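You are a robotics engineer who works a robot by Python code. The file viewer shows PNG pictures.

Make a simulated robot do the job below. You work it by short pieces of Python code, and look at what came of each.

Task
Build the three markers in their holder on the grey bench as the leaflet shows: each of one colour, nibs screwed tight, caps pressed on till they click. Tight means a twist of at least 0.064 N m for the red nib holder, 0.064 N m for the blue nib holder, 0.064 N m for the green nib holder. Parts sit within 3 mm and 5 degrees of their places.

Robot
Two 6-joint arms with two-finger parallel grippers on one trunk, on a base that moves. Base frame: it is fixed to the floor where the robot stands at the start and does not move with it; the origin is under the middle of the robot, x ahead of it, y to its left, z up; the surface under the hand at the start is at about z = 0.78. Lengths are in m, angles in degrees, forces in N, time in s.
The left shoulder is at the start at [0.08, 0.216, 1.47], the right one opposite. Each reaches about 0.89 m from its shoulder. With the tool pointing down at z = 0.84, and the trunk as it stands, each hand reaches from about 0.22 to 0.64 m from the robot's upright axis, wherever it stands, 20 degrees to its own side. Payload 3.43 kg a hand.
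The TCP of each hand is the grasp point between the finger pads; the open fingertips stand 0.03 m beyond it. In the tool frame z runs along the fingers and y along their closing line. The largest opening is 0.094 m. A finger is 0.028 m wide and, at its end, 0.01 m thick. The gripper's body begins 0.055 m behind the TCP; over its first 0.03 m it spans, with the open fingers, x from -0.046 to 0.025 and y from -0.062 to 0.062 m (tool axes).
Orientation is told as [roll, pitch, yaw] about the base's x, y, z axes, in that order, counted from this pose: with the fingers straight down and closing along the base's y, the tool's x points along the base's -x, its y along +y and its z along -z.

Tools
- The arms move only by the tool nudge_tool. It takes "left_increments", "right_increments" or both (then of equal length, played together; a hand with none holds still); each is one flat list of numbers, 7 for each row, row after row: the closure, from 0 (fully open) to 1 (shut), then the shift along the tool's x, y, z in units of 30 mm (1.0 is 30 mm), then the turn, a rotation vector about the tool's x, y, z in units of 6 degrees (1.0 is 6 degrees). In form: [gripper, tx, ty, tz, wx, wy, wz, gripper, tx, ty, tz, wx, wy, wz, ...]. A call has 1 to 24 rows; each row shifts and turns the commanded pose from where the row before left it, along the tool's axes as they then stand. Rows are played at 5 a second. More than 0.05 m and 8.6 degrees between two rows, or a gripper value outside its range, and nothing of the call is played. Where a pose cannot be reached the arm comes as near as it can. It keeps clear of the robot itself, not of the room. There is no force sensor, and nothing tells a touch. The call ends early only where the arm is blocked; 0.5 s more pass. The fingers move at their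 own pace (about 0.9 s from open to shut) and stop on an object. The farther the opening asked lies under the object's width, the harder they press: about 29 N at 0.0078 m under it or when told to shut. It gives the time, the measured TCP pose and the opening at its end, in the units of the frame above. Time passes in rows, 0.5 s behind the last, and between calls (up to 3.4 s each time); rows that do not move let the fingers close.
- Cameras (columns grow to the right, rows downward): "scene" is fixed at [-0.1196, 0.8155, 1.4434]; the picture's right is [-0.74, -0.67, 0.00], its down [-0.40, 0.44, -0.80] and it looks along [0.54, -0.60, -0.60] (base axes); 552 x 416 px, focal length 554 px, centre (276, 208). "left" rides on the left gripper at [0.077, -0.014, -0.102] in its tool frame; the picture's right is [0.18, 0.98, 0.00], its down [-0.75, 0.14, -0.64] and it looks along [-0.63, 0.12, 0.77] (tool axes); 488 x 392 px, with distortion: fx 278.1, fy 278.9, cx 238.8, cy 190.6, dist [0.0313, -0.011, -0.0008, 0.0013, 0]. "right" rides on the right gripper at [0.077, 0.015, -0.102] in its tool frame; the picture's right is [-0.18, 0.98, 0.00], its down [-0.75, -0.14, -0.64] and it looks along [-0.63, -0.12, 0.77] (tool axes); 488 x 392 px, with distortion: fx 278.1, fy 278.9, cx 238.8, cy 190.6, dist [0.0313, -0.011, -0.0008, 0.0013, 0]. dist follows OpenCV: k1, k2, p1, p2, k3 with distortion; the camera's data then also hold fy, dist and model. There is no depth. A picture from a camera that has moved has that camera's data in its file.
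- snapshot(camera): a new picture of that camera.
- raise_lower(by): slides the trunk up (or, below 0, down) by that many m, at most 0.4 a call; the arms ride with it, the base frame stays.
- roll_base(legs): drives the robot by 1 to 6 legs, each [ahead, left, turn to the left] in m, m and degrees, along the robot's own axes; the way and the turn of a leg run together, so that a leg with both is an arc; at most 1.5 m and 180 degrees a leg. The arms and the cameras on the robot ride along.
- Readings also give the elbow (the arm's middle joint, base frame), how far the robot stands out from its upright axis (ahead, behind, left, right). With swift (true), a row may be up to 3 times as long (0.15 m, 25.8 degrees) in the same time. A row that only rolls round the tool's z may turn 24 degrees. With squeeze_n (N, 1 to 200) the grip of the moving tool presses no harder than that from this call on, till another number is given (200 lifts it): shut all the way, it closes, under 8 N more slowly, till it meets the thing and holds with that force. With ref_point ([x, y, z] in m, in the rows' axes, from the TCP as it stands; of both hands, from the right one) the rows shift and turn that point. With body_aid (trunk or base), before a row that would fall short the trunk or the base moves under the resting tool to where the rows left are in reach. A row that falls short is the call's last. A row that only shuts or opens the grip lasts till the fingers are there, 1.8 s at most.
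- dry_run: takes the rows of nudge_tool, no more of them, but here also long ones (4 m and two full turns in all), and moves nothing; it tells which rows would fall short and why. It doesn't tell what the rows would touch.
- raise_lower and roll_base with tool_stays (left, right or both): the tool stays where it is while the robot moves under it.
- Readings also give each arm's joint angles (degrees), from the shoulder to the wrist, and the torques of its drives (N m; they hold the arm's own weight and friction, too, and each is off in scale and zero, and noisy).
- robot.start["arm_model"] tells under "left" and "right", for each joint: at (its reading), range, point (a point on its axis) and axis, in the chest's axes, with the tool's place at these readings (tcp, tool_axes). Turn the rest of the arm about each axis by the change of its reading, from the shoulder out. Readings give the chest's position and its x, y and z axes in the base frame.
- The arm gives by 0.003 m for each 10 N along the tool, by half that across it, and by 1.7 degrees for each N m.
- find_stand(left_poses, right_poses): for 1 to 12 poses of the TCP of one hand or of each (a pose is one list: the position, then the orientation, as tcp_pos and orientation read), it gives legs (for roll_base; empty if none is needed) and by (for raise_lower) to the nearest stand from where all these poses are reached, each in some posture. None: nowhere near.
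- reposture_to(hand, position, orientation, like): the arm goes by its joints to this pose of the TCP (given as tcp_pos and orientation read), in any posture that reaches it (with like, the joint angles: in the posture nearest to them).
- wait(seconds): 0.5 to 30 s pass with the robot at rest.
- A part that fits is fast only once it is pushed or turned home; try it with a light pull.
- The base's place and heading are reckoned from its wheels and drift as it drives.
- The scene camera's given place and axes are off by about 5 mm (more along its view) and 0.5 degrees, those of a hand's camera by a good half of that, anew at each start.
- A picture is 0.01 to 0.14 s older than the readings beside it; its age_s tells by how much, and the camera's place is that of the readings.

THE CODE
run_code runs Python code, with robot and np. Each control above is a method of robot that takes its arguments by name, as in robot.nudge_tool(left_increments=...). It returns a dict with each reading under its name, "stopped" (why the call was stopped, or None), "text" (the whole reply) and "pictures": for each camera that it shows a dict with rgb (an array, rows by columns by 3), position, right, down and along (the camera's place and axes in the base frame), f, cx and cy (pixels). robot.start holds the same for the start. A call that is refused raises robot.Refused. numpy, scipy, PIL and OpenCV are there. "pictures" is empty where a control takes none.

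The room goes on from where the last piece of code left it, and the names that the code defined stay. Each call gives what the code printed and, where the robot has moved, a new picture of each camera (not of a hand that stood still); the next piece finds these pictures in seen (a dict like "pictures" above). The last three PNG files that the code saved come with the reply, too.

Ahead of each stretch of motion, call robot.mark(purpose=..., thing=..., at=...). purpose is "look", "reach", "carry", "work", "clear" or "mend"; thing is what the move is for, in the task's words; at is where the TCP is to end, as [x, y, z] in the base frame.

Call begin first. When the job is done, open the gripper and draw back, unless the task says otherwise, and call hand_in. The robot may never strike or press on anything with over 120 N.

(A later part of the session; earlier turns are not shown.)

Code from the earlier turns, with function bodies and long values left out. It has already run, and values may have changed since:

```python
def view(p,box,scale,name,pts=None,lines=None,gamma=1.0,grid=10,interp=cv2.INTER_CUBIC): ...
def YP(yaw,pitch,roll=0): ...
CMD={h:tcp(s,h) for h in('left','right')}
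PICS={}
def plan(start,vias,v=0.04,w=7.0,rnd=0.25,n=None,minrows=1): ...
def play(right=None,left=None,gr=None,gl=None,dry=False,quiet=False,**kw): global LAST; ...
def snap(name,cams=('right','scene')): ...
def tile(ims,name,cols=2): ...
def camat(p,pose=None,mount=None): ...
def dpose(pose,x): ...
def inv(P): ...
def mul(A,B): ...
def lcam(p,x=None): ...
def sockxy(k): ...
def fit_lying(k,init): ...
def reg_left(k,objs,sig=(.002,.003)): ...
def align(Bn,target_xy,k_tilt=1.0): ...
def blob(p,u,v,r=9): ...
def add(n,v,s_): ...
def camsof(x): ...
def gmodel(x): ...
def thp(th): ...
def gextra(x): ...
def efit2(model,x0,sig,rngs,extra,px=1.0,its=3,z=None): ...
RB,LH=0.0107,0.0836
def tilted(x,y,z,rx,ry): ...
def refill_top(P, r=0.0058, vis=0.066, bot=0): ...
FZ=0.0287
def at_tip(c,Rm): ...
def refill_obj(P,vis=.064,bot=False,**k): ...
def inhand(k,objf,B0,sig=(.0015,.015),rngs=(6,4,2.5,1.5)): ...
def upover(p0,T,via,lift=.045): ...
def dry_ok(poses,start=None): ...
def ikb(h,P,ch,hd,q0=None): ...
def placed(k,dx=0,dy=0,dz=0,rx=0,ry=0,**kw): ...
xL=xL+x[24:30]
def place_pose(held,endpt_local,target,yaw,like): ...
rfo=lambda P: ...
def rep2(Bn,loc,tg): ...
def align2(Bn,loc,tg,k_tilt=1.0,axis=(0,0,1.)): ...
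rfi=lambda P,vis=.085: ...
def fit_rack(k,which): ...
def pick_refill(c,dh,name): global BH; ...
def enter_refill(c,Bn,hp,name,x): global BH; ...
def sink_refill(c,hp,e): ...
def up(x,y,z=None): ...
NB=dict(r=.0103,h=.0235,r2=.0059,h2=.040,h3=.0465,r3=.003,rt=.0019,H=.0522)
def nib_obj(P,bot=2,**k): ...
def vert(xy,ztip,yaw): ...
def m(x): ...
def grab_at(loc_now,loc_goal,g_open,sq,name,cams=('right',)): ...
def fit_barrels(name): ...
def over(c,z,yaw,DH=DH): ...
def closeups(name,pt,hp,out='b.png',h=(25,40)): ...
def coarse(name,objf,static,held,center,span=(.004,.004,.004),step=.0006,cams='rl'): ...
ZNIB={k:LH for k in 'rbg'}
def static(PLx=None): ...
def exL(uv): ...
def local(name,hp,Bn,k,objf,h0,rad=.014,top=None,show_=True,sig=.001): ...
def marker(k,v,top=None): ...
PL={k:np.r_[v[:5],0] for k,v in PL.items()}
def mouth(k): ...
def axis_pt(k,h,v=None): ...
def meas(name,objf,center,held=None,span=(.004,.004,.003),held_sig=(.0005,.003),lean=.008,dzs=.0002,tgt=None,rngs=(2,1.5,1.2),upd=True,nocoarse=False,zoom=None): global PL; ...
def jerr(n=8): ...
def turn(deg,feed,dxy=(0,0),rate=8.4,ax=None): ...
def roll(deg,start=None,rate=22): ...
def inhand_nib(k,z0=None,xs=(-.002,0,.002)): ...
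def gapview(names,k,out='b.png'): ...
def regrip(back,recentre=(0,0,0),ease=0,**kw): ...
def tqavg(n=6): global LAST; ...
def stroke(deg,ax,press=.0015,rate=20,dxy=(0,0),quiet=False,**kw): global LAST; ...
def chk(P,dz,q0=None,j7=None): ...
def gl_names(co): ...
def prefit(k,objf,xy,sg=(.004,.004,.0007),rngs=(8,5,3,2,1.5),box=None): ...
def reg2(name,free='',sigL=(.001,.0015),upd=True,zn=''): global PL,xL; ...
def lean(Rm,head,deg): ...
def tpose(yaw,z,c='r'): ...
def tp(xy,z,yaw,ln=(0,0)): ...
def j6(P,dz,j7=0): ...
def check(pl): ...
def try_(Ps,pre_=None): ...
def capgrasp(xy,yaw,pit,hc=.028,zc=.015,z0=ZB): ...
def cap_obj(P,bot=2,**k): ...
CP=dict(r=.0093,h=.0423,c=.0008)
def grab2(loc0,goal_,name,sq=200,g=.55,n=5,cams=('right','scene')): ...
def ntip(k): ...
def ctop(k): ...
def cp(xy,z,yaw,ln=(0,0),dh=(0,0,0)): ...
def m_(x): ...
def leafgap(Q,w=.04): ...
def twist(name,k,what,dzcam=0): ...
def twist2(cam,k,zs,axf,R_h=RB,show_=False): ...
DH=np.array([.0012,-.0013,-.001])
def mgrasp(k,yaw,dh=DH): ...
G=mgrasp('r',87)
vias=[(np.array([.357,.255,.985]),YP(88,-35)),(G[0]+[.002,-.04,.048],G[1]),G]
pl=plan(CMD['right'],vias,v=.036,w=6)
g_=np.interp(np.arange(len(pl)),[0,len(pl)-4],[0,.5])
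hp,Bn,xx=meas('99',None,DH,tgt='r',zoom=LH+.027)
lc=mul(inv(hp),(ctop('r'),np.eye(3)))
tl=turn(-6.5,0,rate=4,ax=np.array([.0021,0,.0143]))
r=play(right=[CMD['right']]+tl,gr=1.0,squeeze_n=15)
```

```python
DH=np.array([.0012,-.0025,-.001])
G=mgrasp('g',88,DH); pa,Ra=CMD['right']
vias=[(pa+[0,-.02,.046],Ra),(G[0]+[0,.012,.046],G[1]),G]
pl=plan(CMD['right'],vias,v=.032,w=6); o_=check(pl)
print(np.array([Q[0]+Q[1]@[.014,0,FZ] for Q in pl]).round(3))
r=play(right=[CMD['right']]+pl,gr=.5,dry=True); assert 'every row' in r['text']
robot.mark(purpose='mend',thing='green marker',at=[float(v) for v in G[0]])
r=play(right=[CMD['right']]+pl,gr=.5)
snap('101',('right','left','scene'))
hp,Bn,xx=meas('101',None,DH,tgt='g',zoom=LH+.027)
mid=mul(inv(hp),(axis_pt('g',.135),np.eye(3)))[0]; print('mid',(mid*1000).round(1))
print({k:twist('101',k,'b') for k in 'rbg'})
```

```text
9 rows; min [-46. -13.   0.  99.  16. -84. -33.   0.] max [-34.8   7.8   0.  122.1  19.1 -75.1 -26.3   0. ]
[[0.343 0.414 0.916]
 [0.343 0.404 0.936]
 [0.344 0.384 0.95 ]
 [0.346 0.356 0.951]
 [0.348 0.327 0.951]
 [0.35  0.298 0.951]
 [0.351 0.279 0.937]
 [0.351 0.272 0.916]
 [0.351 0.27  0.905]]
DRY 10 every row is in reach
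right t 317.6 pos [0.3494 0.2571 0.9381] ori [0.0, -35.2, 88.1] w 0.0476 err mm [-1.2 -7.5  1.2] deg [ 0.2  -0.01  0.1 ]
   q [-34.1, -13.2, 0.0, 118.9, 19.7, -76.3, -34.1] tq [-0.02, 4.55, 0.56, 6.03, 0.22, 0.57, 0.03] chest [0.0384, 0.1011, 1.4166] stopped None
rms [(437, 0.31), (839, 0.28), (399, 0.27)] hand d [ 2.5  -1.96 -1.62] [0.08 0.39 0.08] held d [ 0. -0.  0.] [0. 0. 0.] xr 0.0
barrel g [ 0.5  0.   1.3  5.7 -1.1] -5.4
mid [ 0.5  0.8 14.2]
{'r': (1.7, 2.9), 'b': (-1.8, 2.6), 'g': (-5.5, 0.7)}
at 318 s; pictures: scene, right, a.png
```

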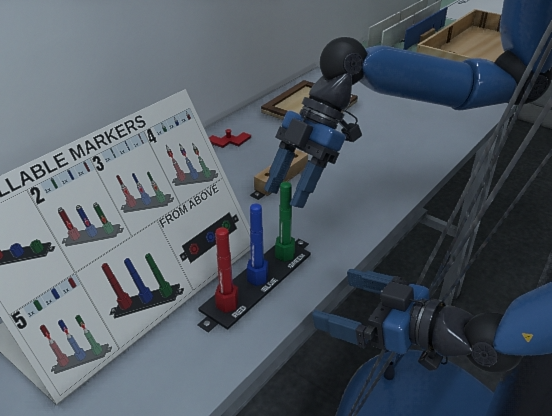

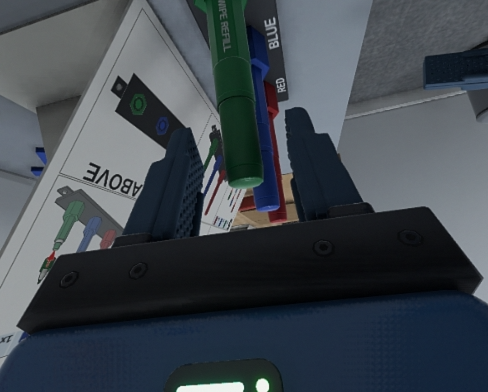

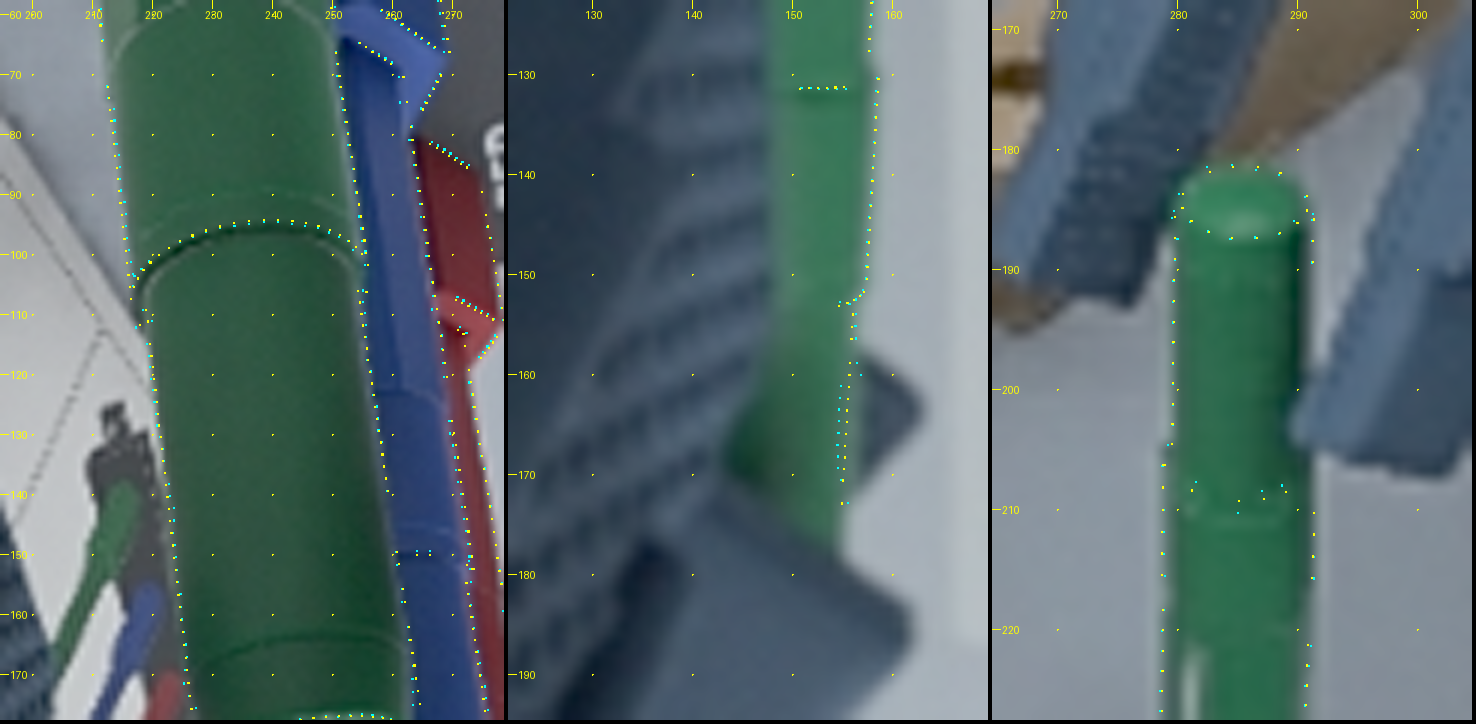

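```python
robot.mark(purpose='mend',thing='green marker',at=[float(v) for v in CMD['right'][0]])
tl=turn(-5,0,dxy=(-.0004,0),rate=4,ax=np.array([mid[0],0,mid[2]]))
r=play(right=[CMD['right']]+tl,gr=1.0)
snap('102',('right','left','scene'))
print({k:twist('102',k,'b') for k in 'rbg'})
twist2(lcam(PICS['102_l'],xL),'g',np.linspace(.824,.845,20),lambda z:axis_pt('g',z-.788))
```

```text
right t 320.3 pos [0.3491 0.2606 0.938 ] ori [-0.2, -34.9, 92.7] w 0.0183 err mm [-1.8 -4.   1.1] deg [-0.09 -0.17 -0.41]
   q [-33.0, -12.0, 0.0, 118.0, 22.0, -78.7, -39.3] tq [-0.58, 4.82, 0.56, 5.7, 0.51, 0.79, 0.07] chest [0.0387, 0.1011, 1.4166] stopped None
{'r': (1.7, 3.1), 'b': (-2.3, 3.0), 'g': (-2.1, 0.7)}
g peaks mm [(np.float64(-9.31), np.float64(12.6)), (np.float64(-0.65), np.float64(2.15)), (np.float64(10.08), np.float64(7.64)), (np.float64(14.74), np.float64(2.28))]
    model 0: [-10.13  -1.76   8.5    9.87]  -6: [-9.7  -0.6   9.15]
at 320 s; pictures: scene, right
```

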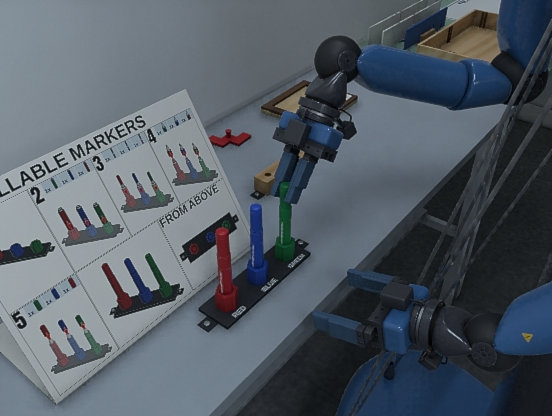

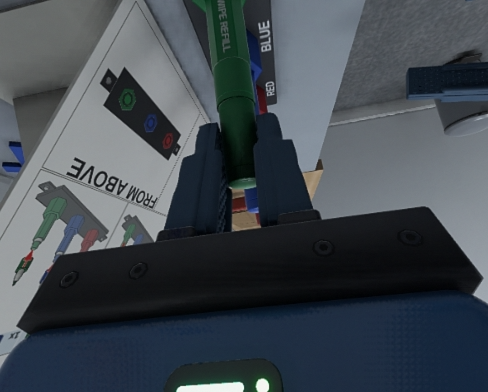

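```python
pa,Ra=CMD['right']
vias=[(pa+[0.002,-.035,.04],Ra),(pa+[.04,-.115,.045],Ra)]
pl=plan(CMD['right'],vias,v=.03,w=6); seq=[CMD['right']]+pl; g_=np.r_[.5,np.linspace(.5,0,len(pl))]
r=play(right=seq,gr=g_,dry=True); assert 'every row' in r['text']
robot.mark(purpose='clear',thing='green marker',at=[float(v) for v in pl[-1][0]])
r=play(right=seq,gr=g_)
snap('103',('right','left','scene'))
xx,ft=reg2('103','rbg',zn='rbg'); xx,ft=reg2('103','rbg',sigL=(.0005,.001))
for k in 'rbg':
    top=axis_pt(k,ZNIB[k]+NB['h']+CP['h']); print(k,'top',top.round(4),'off socket mm',((top[:2]-sockxy(k))*1000).round(1),'lean deg',np.degrees(np.linalg.norm(PL[k][3:5])).round(2),'twist',twist('103',k,'b'),'socket',twist('103',k,'s')[0])
tile([view(PICS['103_l'],(120,20,340,215),4,None,gamma=.65,grid=50),view(PICS['103_s'],(90,170,320,330),5,None,gamma=.7,grid=50)],'b.png',2)
tile([view(PICS['0_s'],(0,0,552,416),2,None,gamma=.8,grid=100),view(PICS['103_s'],(0,0,552,416),2,None,gamma=.8,grid=100)],'a.png',2)
```

```text
DRY 8 every row is in reach
right t 322.8 pos [0.3898 0.1444 0.9824] ori [0.2, -35.2, 93.0] w 0.0942 err mm [-1.1 -5.2  0.5] deg [0.19 0.17 0.12]
   q [-6.6, -17.4, 0.0, 130.5, 32.4, -96.6, -58.4] tq [0.32, 2.97, 0.71, 5.24, 0.38, 0.32, 0.0] chest [0.0384, 0.1011, 1.4166] stopped None
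rms px [(488, 0.28), (416, 0.26)]
dL [-0.09 -0.02  0.02] [ 0.03 -0.   -0.01] dS [0.04 0.03 0.03] dZNIB [0.21 0.07 0.38]
r [-0.6 -0.7  0.8 -1.8 14.7] 4.6
b [-1.5  0.3  1.   5.5 16.1] 2.1
g [ 0.7 -0.3  1.3  0.2 -2. ] -5.0
rms px [(488, 0.28), (414, 0.26)]
dL [ 0.06 -0.01 -0.02] [ 0.01  0.01 -0.  ] dS [ 0.03  0.02 -0.05] dZNIB [0. 0. 0.]
r [-0.7 -0.8  0.8 -2.5 15.5] 5.4
b [-1.6  0.3  1.   5.6 16.7] 2.1
g [ 0.8 -0.4  1.4 -0.6 -3.6] -4.9
r top [0.3445 0.4204 0.9368] off socket mm [ 1.6 -0.5] lean deg 0.9 twist (1.8, 2.9) socket 0.4
b top [0.3484 0.3455 0.937 ] off socket mm [ 0.9 -0.5] lean deg 1.01 twist (-2.2, 2.7) socket -0.2
g top [0.3524 0.2708 0.9374] off socket mm [ 0.3 -0.3] lean deg 0.21 twist (-2.3, 0.5) socket -0.9
at 323 s; pictures: scene, right
```

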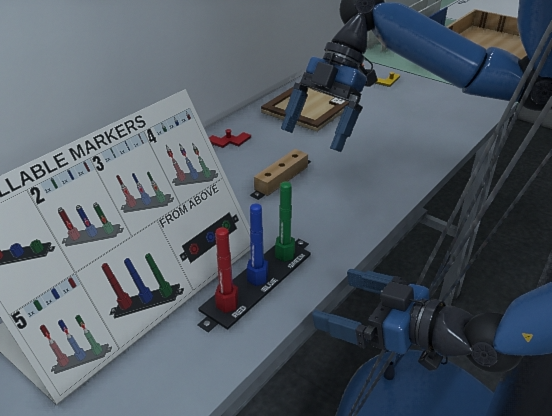

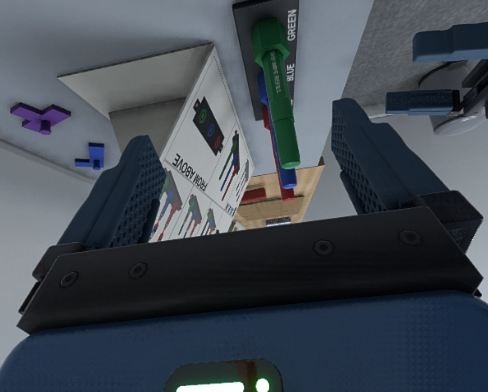

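```python
cam=lcam(PICS['103_l'],xL)
twist2(cam,'r',np.linspace(.838,.865,20),lambda z:axis_pt('r',z-.788))
twist2(cam,'b',np.linspace(.838,.85,20),lambda z:axis_pt('b',z-.788))
twist2(cam,'g',np.linspace(.824,.845,20),lambda z:axis_pt('g',z-.788))
p=PICS['103_r']; twist2(camat(p,dpose(p['cmd'],np.r_[.001,-.001,0,0,0,0])),'g',np.linspace(.845,.868,20),lambda z:axis_pt('g',z-.788))
tile([view(PICS['103_l'],(120,20,340,215),4,None,gamma=.65,grid=50),view(PICS['103_s'],(90,170,320,330),4,None,gamma=.7,grid=50)],'c.png',2)
tile([view(PICS['0_s'],(0,0,552,416),2,None,gamma=.8,grid=100),view(PICS['103_s'],(0,0,552,416),2,None,gamma=.8,grid=100)],'d.png',1)
```

```text
r peaks mm [(np.float64(-10.47), np.float64(8.75)), (np.float64(3.75), np.float64(2.5)), (np.float64(10.47), np.float64(10.37))]
    model 0: [-10.46  -7.11   3.73  10.59]  -6: [-10.64  -6.21   4.79  10.7 ]
b peaks mm [(np.float64(-9.83), np.float64(9.7)), (np.float64(1.29), np.float64(2.37)), (np.float64(9.7), np.float64(10.1))]
    model 0: [-9.61 -8.87  1.11  9.91]  -6: [-10.05  -8.18   2.26  10.28]
g peaks mm [(np.float64(-9.83), np.float64(10.51)), (np.float64(-1.42), np.float64(2.24)), (np.float64(9.44), np.float64(7.83)), (np.float64(14.87), np.float64(2.13))]
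    model 0: [-10.13  -1.76   8.5    9.87]  -6: [-9.7  -0.6   9.14]
g peaks mm [(np.float64(-11.12), np.float64(4.84)), (np.float64(-5.17), np.float64(2.41)), (np.float64(-1.29), np.float64(6.14)), (np.float64(3.1), np.float64(5.42)), (np.float64(6.72), np.float64(2.31)), (np.float64(9.96), np.float64(1.92)), (np.float64(11.51), np.float64(1.81)), (np.float64(15.13), np.float64(8.07))]
    model 0: [-10.7   -4.83   6.25  10.64]  -6: [-10.61  -3.76   7.16  10.45]
at 323 s; pictures: c.png, d.png
```

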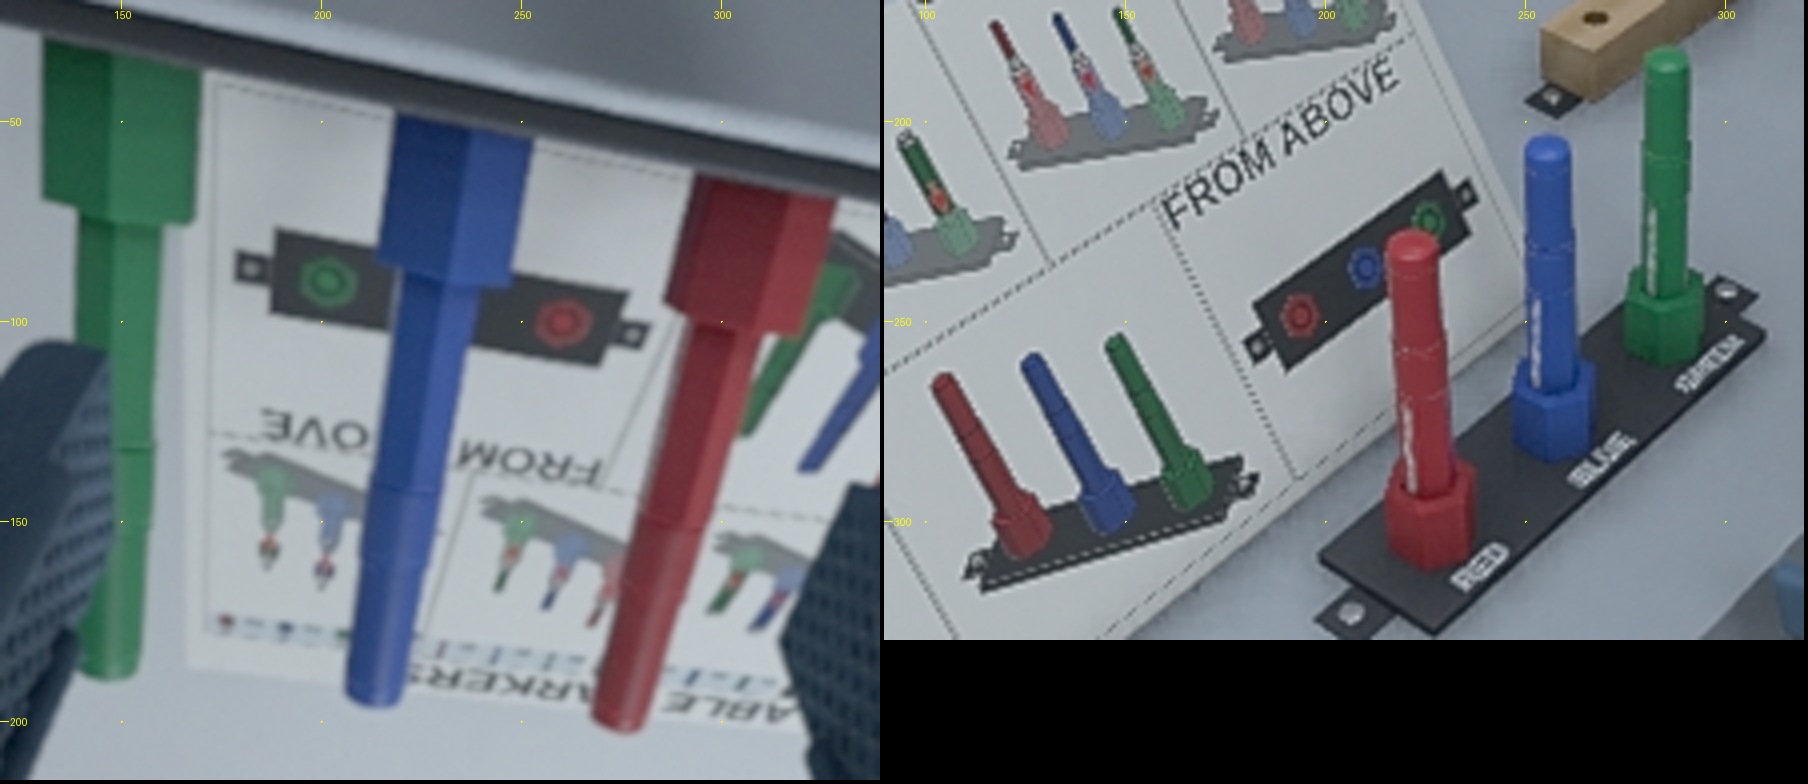

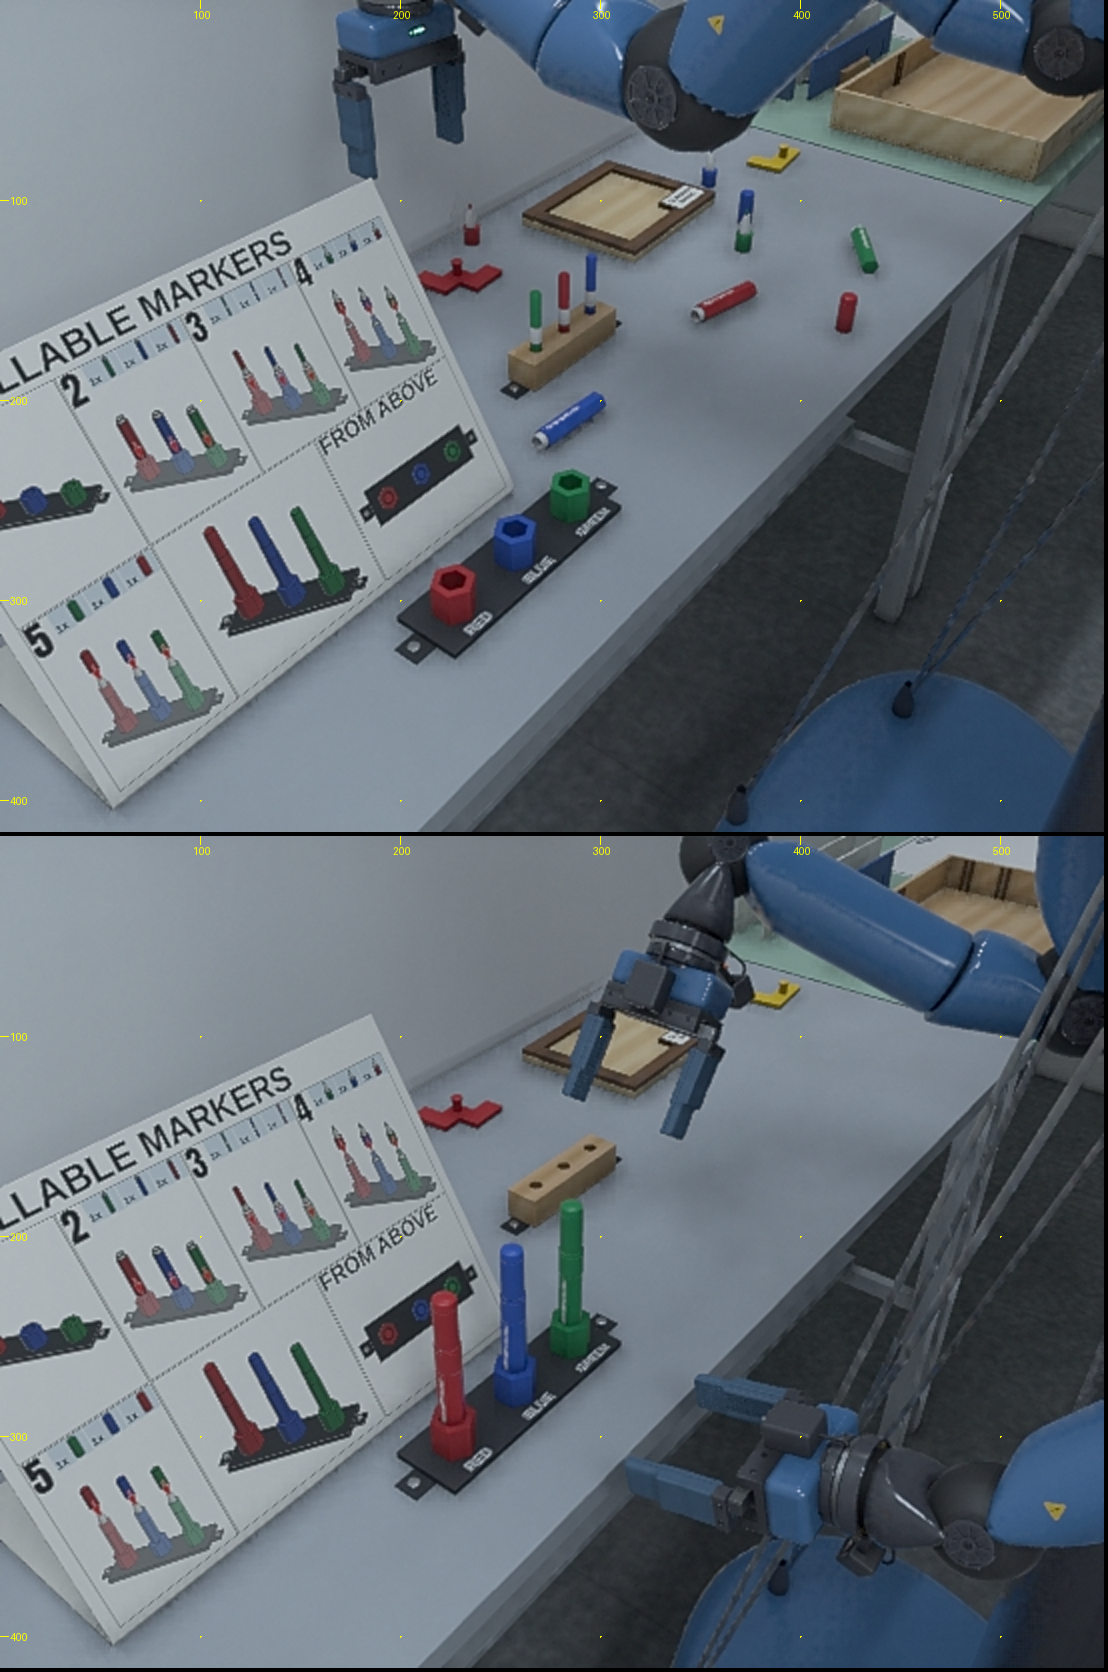

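Request:
hand_in()

```text
Handed in.
```

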